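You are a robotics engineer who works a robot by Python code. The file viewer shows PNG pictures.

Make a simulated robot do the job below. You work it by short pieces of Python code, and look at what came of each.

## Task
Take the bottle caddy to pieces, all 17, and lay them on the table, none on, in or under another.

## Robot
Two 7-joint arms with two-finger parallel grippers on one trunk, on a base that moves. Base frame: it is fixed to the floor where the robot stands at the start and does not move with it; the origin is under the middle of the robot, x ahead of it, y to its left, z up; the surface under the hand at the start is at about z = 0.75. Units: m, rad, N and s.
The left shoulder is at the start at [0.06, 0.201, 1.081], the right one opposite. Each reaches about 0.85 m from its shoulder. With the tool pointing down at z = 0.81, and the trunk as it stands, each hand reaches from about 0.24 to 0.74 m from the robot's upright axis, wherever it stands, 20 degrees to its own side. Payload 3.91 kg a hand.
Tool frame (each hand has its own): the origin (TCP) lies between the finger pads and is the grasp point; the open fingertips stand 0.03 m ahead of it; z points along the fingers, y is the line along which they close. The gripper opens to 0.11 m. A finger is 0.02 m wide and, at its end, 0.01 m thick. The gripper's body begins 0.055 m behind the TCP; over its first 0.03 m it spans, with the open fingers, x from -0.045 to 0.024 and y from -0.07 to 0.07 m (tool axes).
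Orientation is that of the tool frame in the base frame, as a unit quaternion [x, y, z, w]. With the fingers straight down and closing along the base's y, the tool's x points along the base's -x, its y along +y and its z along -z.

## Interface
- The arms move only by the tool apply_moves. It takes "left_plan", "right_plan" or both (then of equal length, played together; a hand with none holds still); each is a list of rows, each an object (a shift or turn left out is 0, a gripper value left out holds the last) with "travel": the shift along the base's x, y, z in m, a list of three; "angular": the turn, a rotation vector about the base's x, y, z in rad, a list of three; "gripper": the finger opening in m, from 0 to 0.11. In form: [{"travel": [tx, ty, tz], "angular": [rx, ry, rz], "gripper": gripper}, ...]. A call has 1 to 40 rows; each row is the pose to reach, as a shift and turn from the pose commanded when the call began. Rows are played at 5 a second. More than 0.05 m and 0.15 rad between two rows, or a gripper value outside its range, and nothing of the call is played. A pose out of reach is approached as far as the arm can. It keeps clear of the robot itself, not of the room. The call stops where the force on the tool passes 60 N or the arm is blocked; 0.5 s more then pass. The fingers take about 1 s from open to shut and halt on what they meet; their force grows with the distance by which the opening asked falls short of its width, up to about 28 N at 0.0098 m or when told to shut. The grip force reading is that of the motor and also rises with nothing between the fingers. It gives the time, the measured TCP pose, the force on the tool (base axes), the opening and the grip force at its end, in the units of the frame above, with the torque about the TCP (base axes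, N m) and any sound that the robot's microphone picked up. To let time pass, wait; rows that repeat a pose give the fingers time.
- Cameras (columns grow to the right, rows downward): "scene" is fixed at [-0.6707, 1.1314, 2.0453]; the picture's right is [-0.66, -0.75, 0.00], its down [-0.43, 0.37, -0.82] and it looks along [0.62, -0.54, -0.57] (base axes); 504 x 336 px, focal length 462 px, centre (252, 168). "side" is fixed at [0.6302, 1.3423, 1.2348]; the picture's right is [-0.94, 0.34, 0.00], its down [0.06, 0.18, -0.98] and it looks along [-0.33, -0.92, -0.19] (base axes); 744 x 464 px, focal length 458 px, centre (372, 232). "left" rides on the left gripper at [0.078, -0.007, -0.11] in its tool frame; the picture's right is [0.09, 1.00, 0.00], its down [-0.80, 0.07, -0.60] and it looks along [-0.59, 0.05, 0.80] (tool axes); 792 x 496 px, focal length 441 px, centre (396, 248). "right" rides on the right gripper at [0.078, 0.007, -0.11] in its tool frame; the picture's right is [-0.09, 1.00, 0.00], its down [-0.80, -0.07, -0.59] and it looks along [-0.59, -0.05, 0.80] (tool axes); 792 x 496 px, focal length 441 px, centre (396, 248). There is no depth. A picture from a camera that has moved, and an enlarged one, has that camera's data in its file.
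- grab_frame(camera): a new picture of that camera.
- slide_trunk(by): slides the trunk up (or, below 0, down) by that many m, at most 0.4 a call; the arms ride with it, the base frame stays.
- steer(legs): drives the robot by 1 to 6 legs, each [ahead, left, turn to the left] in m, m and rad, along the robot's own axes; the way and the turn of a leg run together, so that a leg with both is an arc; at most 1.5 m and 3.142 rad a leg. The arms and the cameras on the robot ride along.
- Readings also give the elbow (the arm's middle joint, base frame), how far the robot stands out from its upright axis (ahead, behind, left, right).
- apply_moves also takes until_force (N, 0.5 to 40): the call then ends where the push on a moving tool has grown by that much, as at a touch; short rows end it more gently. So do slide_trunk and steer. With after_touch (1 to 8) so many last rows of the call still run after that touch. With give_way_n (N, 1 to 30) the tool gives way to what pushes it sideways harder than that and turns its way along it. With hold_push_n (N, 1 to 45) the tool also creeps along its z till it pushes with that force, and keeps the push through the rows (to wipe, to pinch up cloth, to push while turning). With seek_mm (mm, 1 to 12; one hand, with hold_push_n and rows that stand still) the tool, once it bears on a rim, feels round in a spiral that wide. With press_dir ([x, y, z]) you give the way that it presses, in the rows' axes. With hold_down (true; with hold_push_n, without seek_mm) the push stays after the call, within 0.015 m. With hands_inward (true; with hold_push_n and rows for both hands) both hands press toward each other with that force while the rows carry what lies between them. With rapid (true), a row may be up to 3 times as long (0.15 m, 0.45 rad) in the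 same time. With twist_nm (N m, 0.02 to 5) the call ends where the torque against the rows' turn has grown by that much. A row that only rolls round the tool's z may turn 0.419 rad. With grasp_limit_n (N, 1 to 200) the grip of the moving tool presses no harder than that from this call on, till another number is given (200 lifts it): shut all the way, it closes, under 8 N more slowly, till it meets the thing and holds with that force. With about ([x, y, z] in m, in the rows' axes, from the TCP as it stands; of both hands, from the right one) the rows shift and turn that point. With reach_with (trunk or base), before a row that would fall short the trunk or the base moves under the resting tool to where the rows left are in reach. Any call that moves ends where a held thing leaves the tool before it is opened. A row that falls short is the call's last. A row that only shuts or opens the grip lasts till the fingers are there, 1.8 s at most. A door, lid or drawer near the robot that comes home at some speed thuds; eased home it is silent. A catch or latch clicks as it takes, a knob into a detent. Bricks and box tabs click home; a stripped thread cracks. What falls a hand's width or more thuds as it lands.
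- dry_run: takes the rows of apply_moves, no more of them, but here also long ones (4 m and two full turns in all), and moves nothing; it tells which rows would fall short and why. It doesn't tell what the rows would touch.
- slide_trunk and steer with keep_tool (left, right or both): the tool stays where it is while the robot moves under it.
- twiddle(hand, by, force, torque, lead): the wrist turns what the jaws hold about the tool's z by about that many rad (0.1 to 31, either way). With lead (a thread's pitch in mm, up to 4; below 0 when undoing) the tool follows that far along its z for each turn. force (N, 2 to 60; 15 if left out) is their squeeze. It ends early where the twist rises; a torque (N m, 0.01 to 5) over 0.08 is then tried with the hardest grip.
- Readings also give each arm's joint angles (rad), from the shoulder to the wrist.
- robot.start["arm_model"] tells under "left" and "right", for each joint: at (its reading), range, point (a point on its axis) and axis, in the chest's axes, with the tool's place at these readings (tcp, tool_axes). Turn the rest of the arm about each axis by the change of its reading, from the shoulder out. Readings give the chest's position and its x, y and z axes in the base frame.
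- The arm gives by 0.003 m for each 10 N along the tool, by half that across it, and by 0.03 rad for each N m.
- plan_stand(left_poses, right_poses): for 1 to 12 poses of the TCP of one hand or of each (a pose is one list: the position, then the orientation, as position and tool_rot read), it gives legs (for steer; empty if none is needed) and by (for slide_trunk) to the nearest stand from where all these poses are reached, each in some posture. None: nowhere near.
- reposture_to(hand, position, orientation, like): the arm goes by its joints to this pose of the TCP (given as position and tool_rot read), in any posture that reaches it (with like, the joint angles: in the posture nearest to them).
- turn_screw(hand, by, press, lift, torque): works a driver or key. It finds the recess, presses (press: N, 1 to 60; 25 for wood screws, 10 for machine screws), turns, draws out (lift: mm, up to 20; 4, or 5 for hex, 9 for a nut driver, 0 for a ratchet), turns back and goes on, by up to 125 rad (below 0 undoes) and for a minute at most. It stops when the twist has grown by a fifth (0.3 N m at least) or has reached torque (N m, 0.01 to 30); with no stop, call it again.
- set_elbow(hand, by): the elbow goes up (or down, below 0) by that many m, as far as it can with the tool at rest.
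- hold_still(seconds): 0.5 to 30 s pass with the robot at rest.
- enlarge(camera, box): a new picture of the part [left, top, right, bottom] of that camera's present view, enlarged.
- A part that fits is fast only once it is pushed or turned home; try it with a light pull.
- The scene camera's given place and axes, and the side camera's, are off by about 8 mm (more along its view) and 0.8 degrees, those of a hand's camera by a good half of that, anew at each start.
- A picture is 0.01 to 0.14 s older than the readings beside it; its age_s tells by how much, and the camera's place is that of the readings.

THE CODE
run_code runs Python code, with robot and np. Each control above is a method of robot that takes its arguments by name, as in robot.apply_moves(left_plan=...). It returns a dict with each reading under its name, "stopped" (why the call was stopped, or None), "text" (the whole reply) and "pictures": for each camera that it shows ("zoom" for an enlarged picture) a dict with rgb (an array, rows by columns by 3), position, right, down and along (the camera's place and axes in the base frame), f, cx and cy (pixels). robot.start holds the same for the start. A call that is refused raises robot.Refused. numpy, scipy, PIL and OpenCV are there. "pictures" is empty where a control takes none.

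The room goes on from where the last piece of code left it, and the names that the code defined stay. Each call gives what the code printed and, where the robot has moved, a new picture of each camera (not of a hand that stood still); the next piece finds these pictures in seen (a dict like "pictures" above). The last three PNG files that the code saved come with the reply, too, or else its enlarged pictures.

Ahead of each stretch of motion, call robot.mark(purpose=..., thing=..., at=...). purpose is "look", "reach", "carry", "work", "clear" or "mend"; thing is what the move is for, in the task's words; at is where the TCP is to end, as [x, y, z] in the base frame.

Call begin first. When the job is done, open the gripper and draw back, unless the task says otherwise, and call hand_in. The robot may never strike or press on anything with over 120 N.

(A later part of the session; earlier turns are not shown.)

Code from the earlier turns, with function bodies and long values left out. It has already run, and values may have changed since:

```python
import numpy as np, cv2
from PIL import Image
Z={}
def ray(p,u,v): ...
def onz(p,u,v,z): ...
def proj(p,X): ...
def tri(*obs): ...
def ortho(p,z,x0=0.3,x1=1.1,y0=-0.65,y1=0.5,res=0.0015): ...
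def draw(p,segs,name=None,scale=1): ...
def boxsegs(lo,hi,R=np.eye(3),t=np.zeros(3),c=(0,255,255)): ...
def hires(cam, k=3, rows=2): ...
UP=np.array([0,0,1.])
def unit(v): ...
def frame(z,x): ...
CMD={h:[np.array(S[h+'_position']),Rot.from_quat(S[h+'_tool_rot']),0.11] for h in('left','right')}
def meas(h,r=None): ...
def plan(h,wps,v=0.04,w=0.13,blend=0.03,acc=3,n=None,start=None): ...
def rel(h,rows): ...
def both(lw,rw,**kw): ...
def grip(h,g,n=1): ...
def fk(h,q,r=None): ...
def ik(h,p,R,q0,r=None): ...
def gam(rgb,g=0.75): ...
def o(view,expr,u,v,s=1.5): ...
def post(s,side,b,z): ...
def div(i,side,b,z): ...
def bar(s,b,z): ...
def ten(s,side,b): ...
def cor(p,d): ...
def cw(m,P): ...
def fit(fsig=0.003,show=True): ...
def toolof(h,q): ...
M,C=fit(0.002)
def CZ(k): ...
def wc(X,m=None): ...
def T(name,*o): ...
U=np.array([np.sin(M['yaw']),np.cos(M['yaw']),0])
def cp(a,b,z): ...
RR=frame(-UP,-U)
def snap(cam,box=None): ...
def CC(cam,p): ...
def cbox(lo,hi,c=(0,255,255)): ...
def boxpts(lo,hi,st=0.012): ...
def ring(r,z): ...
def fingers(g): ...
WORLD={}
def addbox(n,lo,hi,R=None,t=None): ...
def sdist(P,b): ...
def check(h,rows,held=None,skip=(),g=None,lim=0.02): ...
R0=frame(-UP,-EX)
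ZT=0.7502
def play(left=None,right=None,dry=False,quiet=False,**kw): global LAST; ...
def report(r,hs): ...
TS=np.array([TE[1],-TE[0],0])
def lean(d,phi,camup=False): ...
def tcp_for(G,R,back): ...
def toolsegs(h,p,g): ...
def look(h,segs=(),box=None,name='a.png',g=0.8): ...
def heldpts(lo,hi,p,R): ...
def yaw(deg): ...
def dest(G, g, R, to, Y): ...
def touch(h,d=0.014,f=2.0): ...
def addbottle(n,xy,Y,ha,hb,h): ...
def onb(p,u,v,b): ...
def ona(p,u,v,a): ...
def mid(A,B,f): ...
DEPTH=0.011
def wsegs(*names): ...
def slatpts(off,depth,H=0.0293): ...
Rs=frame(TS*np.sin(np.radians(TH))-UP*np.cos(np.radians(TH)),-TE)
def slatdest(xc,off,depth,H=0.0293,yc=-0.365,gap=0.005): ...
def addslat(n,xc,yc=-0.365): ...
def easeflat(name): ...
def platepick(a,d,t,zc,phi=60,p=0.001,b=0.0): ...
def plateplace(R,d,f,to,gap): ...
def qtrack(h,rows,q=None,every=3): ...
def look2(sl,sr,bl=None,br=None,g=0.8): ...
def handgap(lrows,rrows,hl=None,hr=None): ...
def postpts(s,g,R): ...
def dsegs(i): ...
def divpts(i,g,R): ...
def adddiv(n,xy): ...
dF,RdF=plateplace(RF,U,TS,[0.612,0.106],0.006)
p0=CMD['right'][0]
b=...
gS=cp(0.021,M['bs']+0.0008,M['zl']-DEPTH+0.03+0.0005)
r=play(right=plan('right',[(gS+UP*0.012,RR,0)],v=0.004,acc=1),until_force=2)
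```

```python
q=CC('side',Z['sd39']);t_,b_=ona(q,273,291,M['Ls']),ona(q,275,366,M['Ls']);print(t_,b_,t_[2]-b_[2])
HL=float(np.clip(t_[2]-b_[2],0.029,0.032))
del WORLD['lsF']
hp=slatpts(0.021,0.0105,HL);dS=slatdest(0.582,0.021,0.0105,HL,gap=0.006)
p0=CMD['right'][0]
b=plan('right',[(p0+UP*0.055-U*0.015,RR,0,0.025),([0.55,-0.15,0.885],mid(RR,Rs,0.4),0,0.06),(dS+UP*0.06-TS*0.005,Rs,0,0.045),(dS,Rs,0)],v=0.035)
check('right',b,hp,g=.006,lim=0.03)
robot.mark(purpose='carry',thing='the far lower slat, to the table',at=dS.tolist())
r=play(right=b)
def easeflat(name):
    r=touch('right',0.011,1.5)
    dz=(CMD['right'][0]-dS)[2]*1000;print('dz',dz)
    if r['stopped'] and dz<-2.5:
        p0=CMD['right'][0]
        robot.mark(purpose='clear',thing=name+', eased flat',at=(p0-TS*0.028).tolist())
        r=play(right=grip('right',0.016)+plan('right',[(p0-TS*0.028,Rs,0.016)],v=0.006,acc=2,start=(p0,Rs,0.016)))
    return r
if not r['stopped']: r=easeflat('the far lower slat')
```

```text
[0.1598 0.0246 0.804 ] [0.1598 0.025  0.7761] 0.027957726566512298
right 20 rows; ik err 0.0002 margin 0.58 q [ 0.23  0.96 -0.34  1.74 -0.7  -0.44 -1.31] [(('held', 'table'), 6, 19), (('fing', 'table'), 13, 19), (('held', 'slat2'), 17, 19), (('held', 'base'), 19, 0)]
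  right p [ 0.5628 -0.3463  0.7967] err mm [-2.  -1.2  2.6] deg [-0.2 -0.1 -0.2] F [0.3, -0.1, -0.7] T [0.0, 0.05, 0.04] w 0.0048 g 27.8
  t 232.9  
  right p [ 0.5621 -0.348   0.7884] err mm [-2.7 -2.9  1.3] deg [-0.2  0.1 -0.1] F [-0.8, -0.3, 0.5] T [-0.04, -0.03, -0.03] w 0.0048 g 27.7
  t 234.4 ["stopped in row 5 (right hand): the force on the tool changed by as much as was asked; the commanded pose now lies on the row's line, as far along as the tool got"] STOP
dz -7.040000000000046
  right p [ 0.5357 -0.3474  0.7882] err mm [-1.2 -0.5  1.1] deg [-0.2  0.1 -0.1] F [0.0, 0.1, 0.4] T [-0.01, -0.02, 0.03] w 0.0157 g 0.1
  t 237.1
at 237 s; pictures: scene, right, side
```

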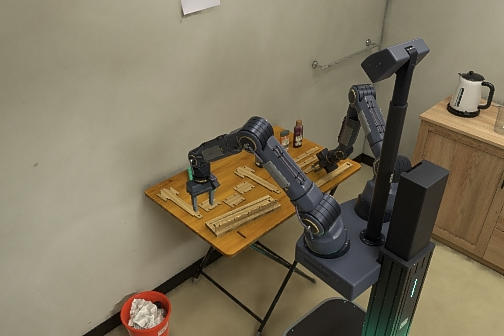

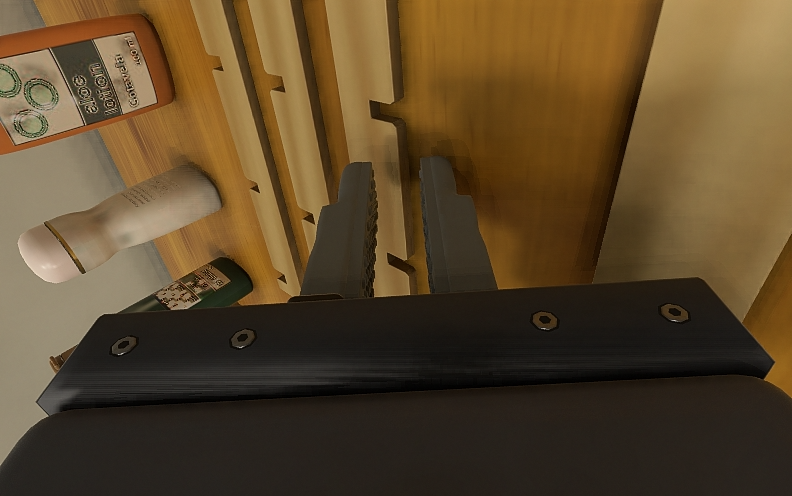

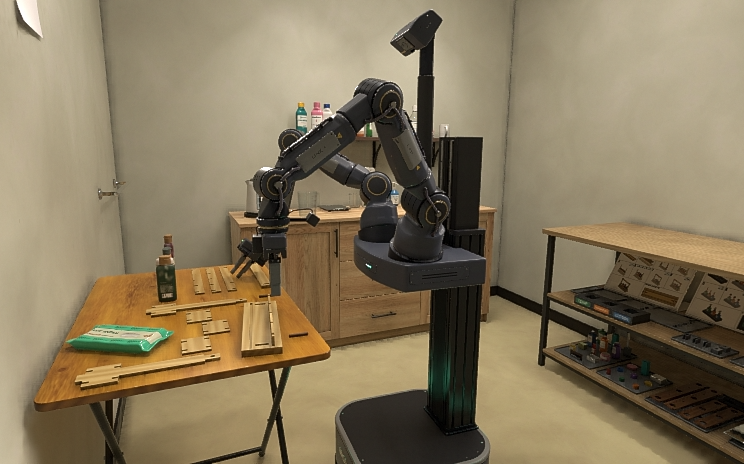

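```python
q=CC('right',seen['right'])
print('slat3 far',[onz(q,u,v,ZT+.0057)[:2] for u,v in[(325,0),(347,160)]],'near',[onz(q,u,v,ZT+.0057)[:2] for u,v in[(385,0),(403,240)]])
print('bar far',[onz(q,u,v,ZT+.011)[:2] for u,v in[(663,0),(594,280)]])
addslat('slat3',0.581)
dS4=slatdest(0.535,0.021,0.0105,HL,gap=0.0)
check('right',[(dS4,Rs,0.016),(dS4-TS*0.024,Rs,0.016)],None,lim=0.03)
gS=cp(0.021,-M['bs']+0.0012,M['zl']-DEPTH+0.03+0.0005)
p0=CMD['right'][0]
b=plan('right',[(p0+[-0.02,0.02,0.08],mid(Rs,RR,0.25),0.02,0.05),([0.49,-0.05,0.90],mid(Rs,RR,0.9),0.026,0.07),(gS+[0,-0.01,0.075],RR,0.028,0.04),(gS+UP*0.03,RR,0.028,0.02),(gS,RR,0.026)],acc=4)
check('right',b,lim=0.03);handgap(grip('left',0.06),b)
```

```text
slat3 far [array([ 0.5957, -0.402 ]), array([ 0.5937, -0.3403])] near [array([ 0.5668, -0.4044]), array([ 0.5622, -0.3114])]
bar far [array([ 0.4862, -0.4119]), array([ 0.4818, -0.3388])]
right 2 rows; ik err 0.0000 margin 0.69 q [ 0.25  0.93 -0.4   1.96 -0.64 -0.63 -1.45] [(('fing', 'table'), 3, 0), (('fing', 'bar'), 7, 1), (('fing', 'slat3'), 25, 0), (('body', 'bar'), 30, 0)]
right 19 rows; ik err 0.0001 margin 0.63 q [-0.7   1.43 -0.11  0.99 -0.21  0.95 -0.66] [(('fing', 'lsN'), 9, 17.5), (('fing', 'table'), 11, 0), (('fing', 'base'), 15, 18), (('fing', 'slat3'), 21, 0)]
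hands gap 0.081 at 17, arms gap 0.076 at 17
at 237 s; pictures: none, as the robot has not moved
```

```python
robot.mark(purpose='reach',thing='the near lower slat',at=gS.tolist())
r=play(right=b)
Z['R41']=look('right',wsegs('lsN'),box=[276,110,516,290])
```

```text
right p [0.4889 0.1697 0.8146] err mm [-3.   1.1  1.7] deg [-0.4 -0.2 -0.1] F [0.0, -0.2, 0.5] T [0.02, 0.02, 0.01] w 0.0255 g 0.1
  t 241.5  
tool in caddy [ 0.0219 -0.0274  0.8138]
at 241 s; pictures: scene, right, side, a.png
```

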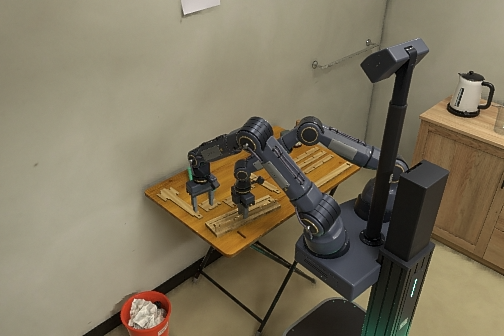

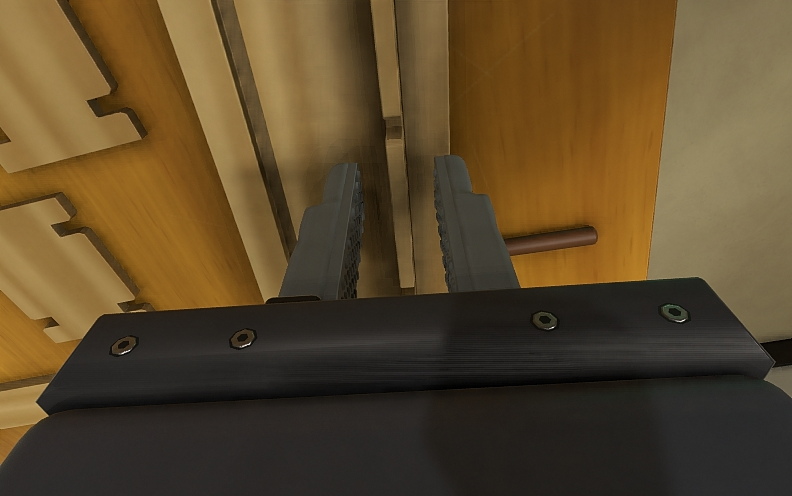

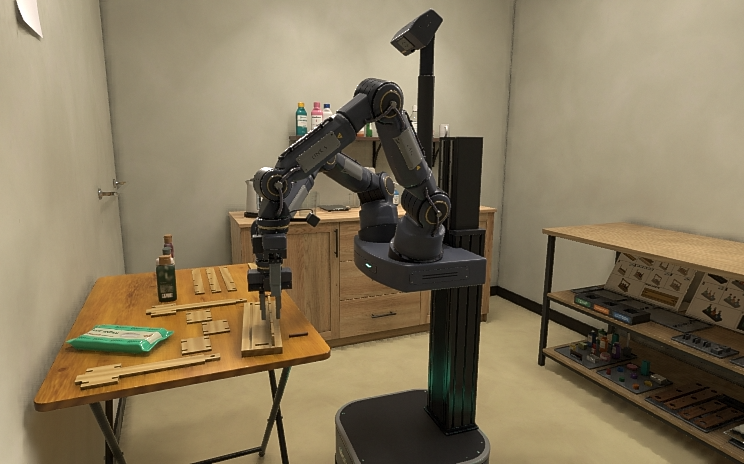

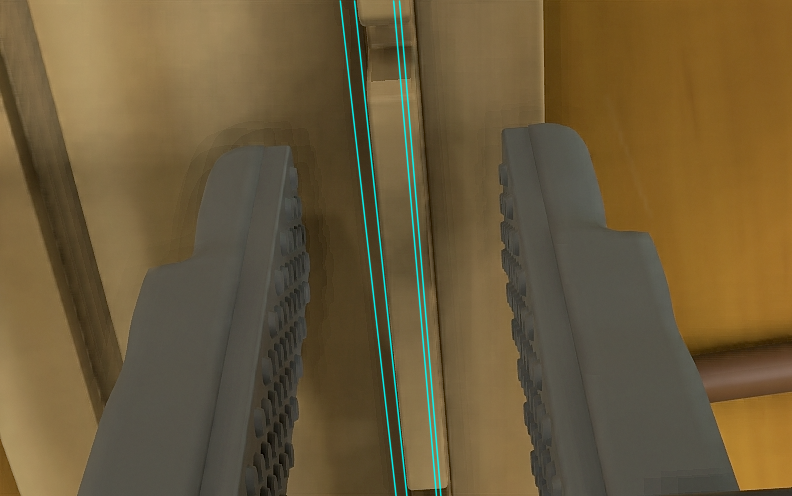

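```python
gS=gS-UP*0.001
r=play(right=[(gS,RR,0.016),(gS,RR,0.0)])
robot.mark(purpose='work',thing='the near lower slat, lifted out of its groove',at=(gS+UP*0.012).tolist())
r=play(right=plan('right',[(gS+UP*0.012,RR,0)],v=0.004,acc=1),until_force=2)
del WORLD['lsN']
hp=slatpts(0.021,0.0105,HL);dS=slatdest(0.5365,0.021,0.0105,HL,gap=0.005)
p0=CMD['right'][0]
b=plan('right',[(p0+UP*0.055-U*0.015,RR,0,0.025),([0.505,-0.15,0.885],mid(RR,Rs,0.4),0,0.06),(dS+UP*0.06-TS*0.003,Rs,0,0.045),(dS,Rs,0)],v=0.035)
check('right',b,hp,g=.006,lim=0.03)
if not r['stopped'] and r['right_wrist_force'][2]>-1.9:
    robot.mark(purpose='carry',thing='the near lower slat, to the table',at=dS.tolist())
    r=play(right=b)
    if not r['stopped']:
        r=touch('right',0.011,1.5)
        dz=(CMD['right'][0]-dS)[2]*1000;print('dz',dz)
        if r['stopped'] and dz<-2.5:
            p0=CMD['right'][0]
            robot.mark(purpose='clear',thing='the near lower slat, eased flat',at=(p0-TS*0.024).tolist())
            r=play(right=grip('right',0.016)+plan('right',[(p0-TS*0.024,Rs,0.016)],v=0.006,acc=2,start=(p0,Rs,0.016)))
    Z['R42']=look('right',box=[246,0,596,300])
```

```text
right p [0.4901 0.1701 0.8137] err mm [-1.8  1.5  1.8] deg [-0.6 -0.1 -0.1] F [0.1, 1.2, -0.4] T [0.04, 0.02, -0.02] w 0.0048 g 28.2
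  t 243.0  
  right p [0.4894 0.1681 0.8254] err mm [-2.5 -0.5  1.5] deg [-0.2 -0.1 -0.2] F [-0.8, -0.2, -0.6] T [0.04, 0.0, -0.01] w 0.0048 g 28.0
  t 244.2  
right 20 rows; ik err 0.0002 margin 0.65 q [ 0.12  0.97 -0.54  1.89 -0.71 -0.63 -1.24] [(('held', 'table'), 5, 19), (('held', 'slat3'), 11, 19), (('fing', 'table'), 12, 19), (('held', 'base'), 18, 0), (('fing', 'slat3'), 28, 19)]
  right p [ 0.5188 -0.3429  0.7953] err mm [-0.5  2.2  2.2] deg [-0.   0.1 -0.4] F [0.1, -0.4, -0.5] T [0.02, 0.01, -0.02] w 0.0048 g 27.9
  t 249.3  
  right p [ 0.5169 -0.3454  0.7891] err mm [-2.4 -0.3  1. ] deg [-0.3  0.  -0.1] F [0.0, -0.3, 0.8] T [-0.08, -0.02, -0.01] w 0.0048 g 27.8
  t 250.7 ["stopped in row 5 (right hand): the force on the tool changed by as much as was asked; the commanded pose now lies on the row's line, as far along as the tool got"] STOP
dz -5.059999999999953
  right p [ 0.4954 -0.347   0.7881] err mm [ 0.  -0.4  0. ] deg [-0.2  0.1 -0.1] F [-0.4, 0.6, 0.9] T [0.02, 0.03, -0.01] w 0.0158 g 0.0
  t 252.7  
tool in caddy [-0.4916  0.0274  0.788 ]
at 253 s; pictures: scene, right, side, a.png
```

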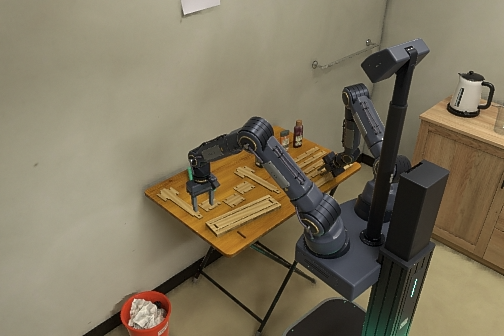

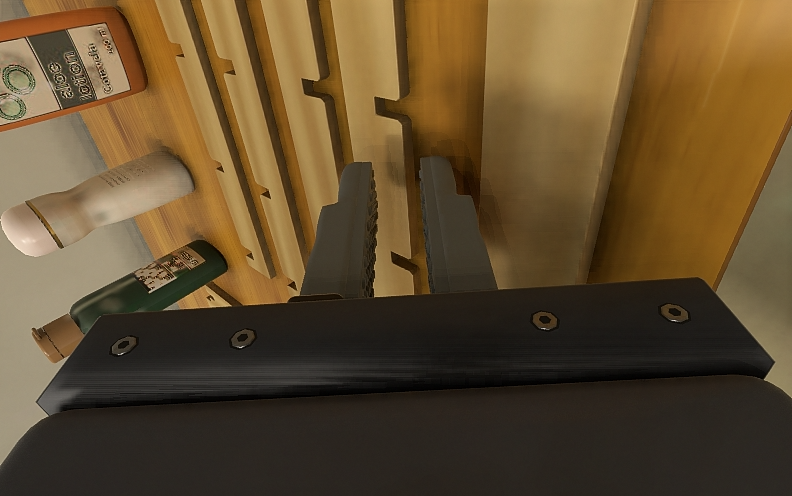

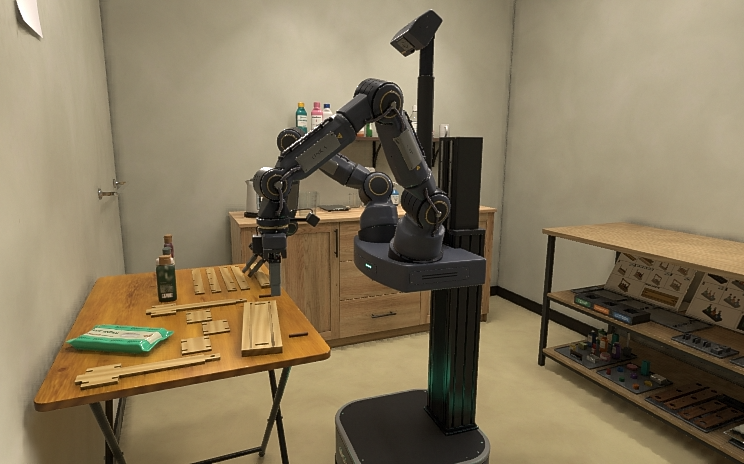

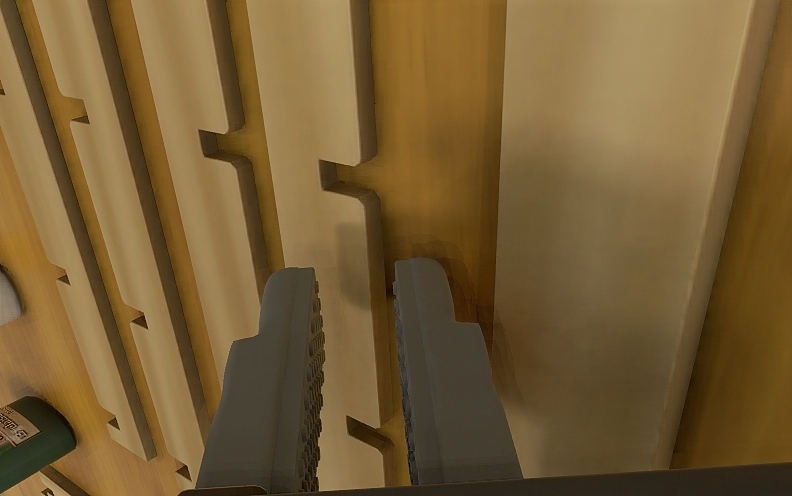

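```python
addslat('slat4',0.535)
p0=CMD['right'][0];endR=np.array([0.43,-0.28,1.15]);endL=np.array([0.41,0.24,1.17])
pl=both([(endL,R0,0.11)],[(p0+UP*0.07-TS*0.01,Rs,0.016,0.04),(endR,R0,0.11)])
check('right',pl['right'],lim=0.015);handgap(pl['left'],pl['right'])
robot.mark(purpose='clear',thing='all pieces of the bottle caddy',at=endR.tolist())
r=play(**pl)
A=snap('scene',[135,115,375,265]);B=snap('side',[25,225,345,425])
Image.fromarray(cv2.resize(A['rgb'],None,fx=2,fy=2,interpolation=cv2.INTER_CUBIC)).save('a.png')
Image.fromarray(cv2.resize(B['rgb'],None,fx=1.6,fy=1.6,interpolation=cv2.INTER_CUBIC)).save('b.png')
```

```text
right 18 rows; ik err 0.0002 margin 0.54 q [-0.72  0.25 -0.82  1.54 -0.17  1.4  -0.05] []
hands gap 0.378 at 17, arms gap 0.408 at 17
  left p [0.4107 0.2399 1.1698] err mm [ 0.7 -0.1 -0.2] deg [ 0.5 -0.3  0.1] F [0.4, -0.4, -0.5] T [-0.03, 0.0, 0.03] w 0.1096 g 0.0
  right p [ 0.4293 -0.2799  1.15  ] err mm [-0.7  0.1  0. ] deg [-0.6  0.2 -0. ] F [-0.5, -0.1, 0.7] T [0.0, -0.01, 0.0] w 0.1076 g 0.1
  t 257.3
at 257 s; pictures: scene, right, left, side, a.png, b.png
```

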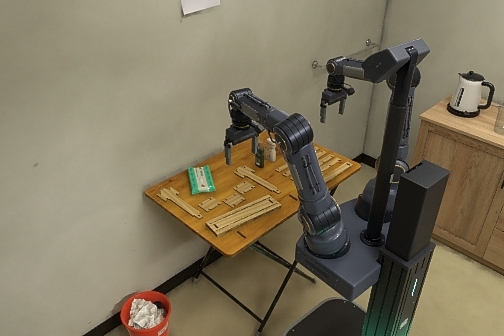

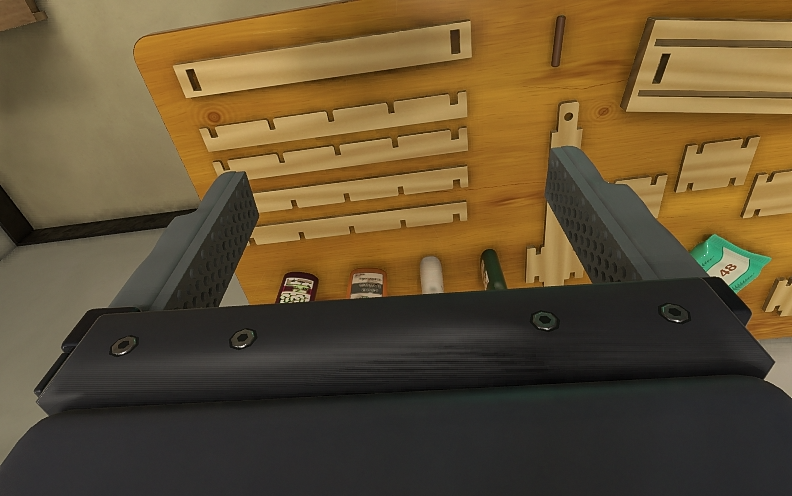

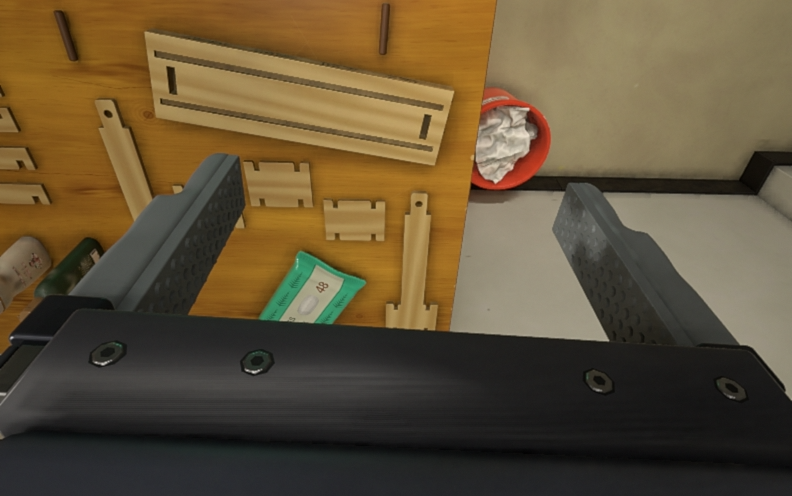

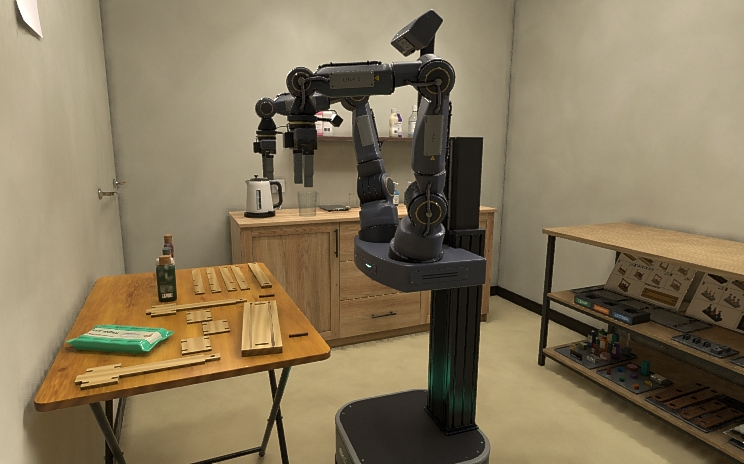

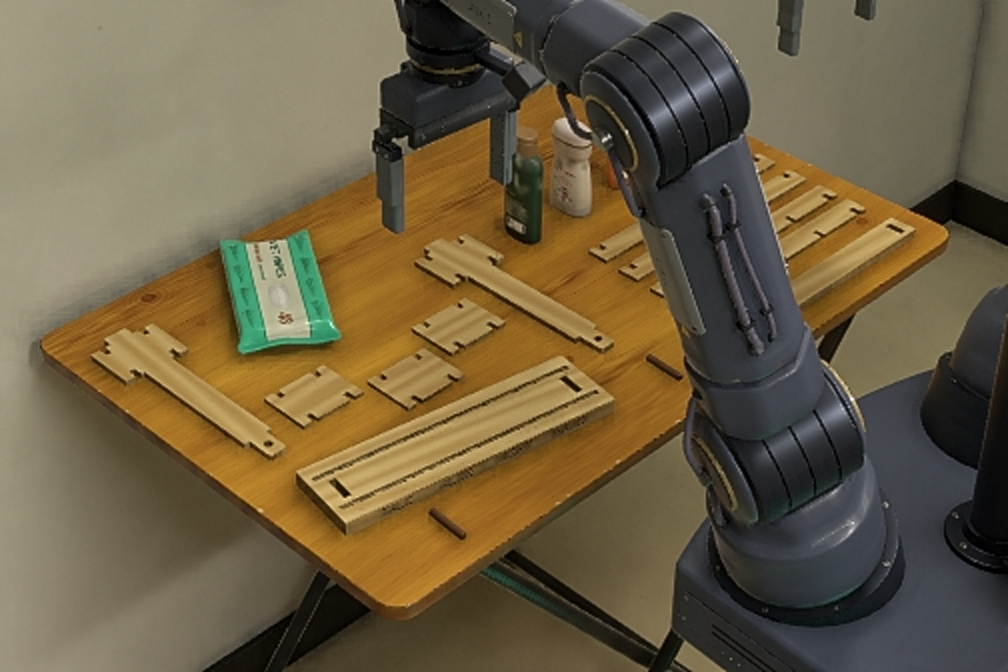

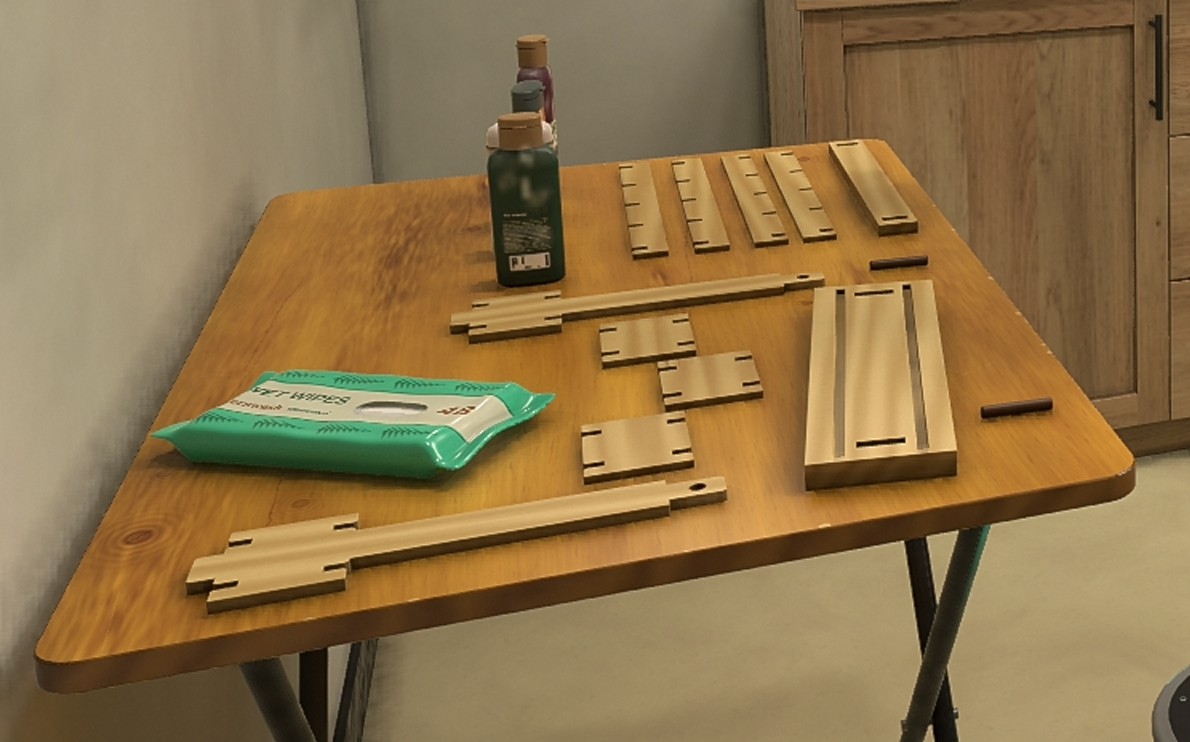

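Request:
hand_in()

```text
Handed in.
```

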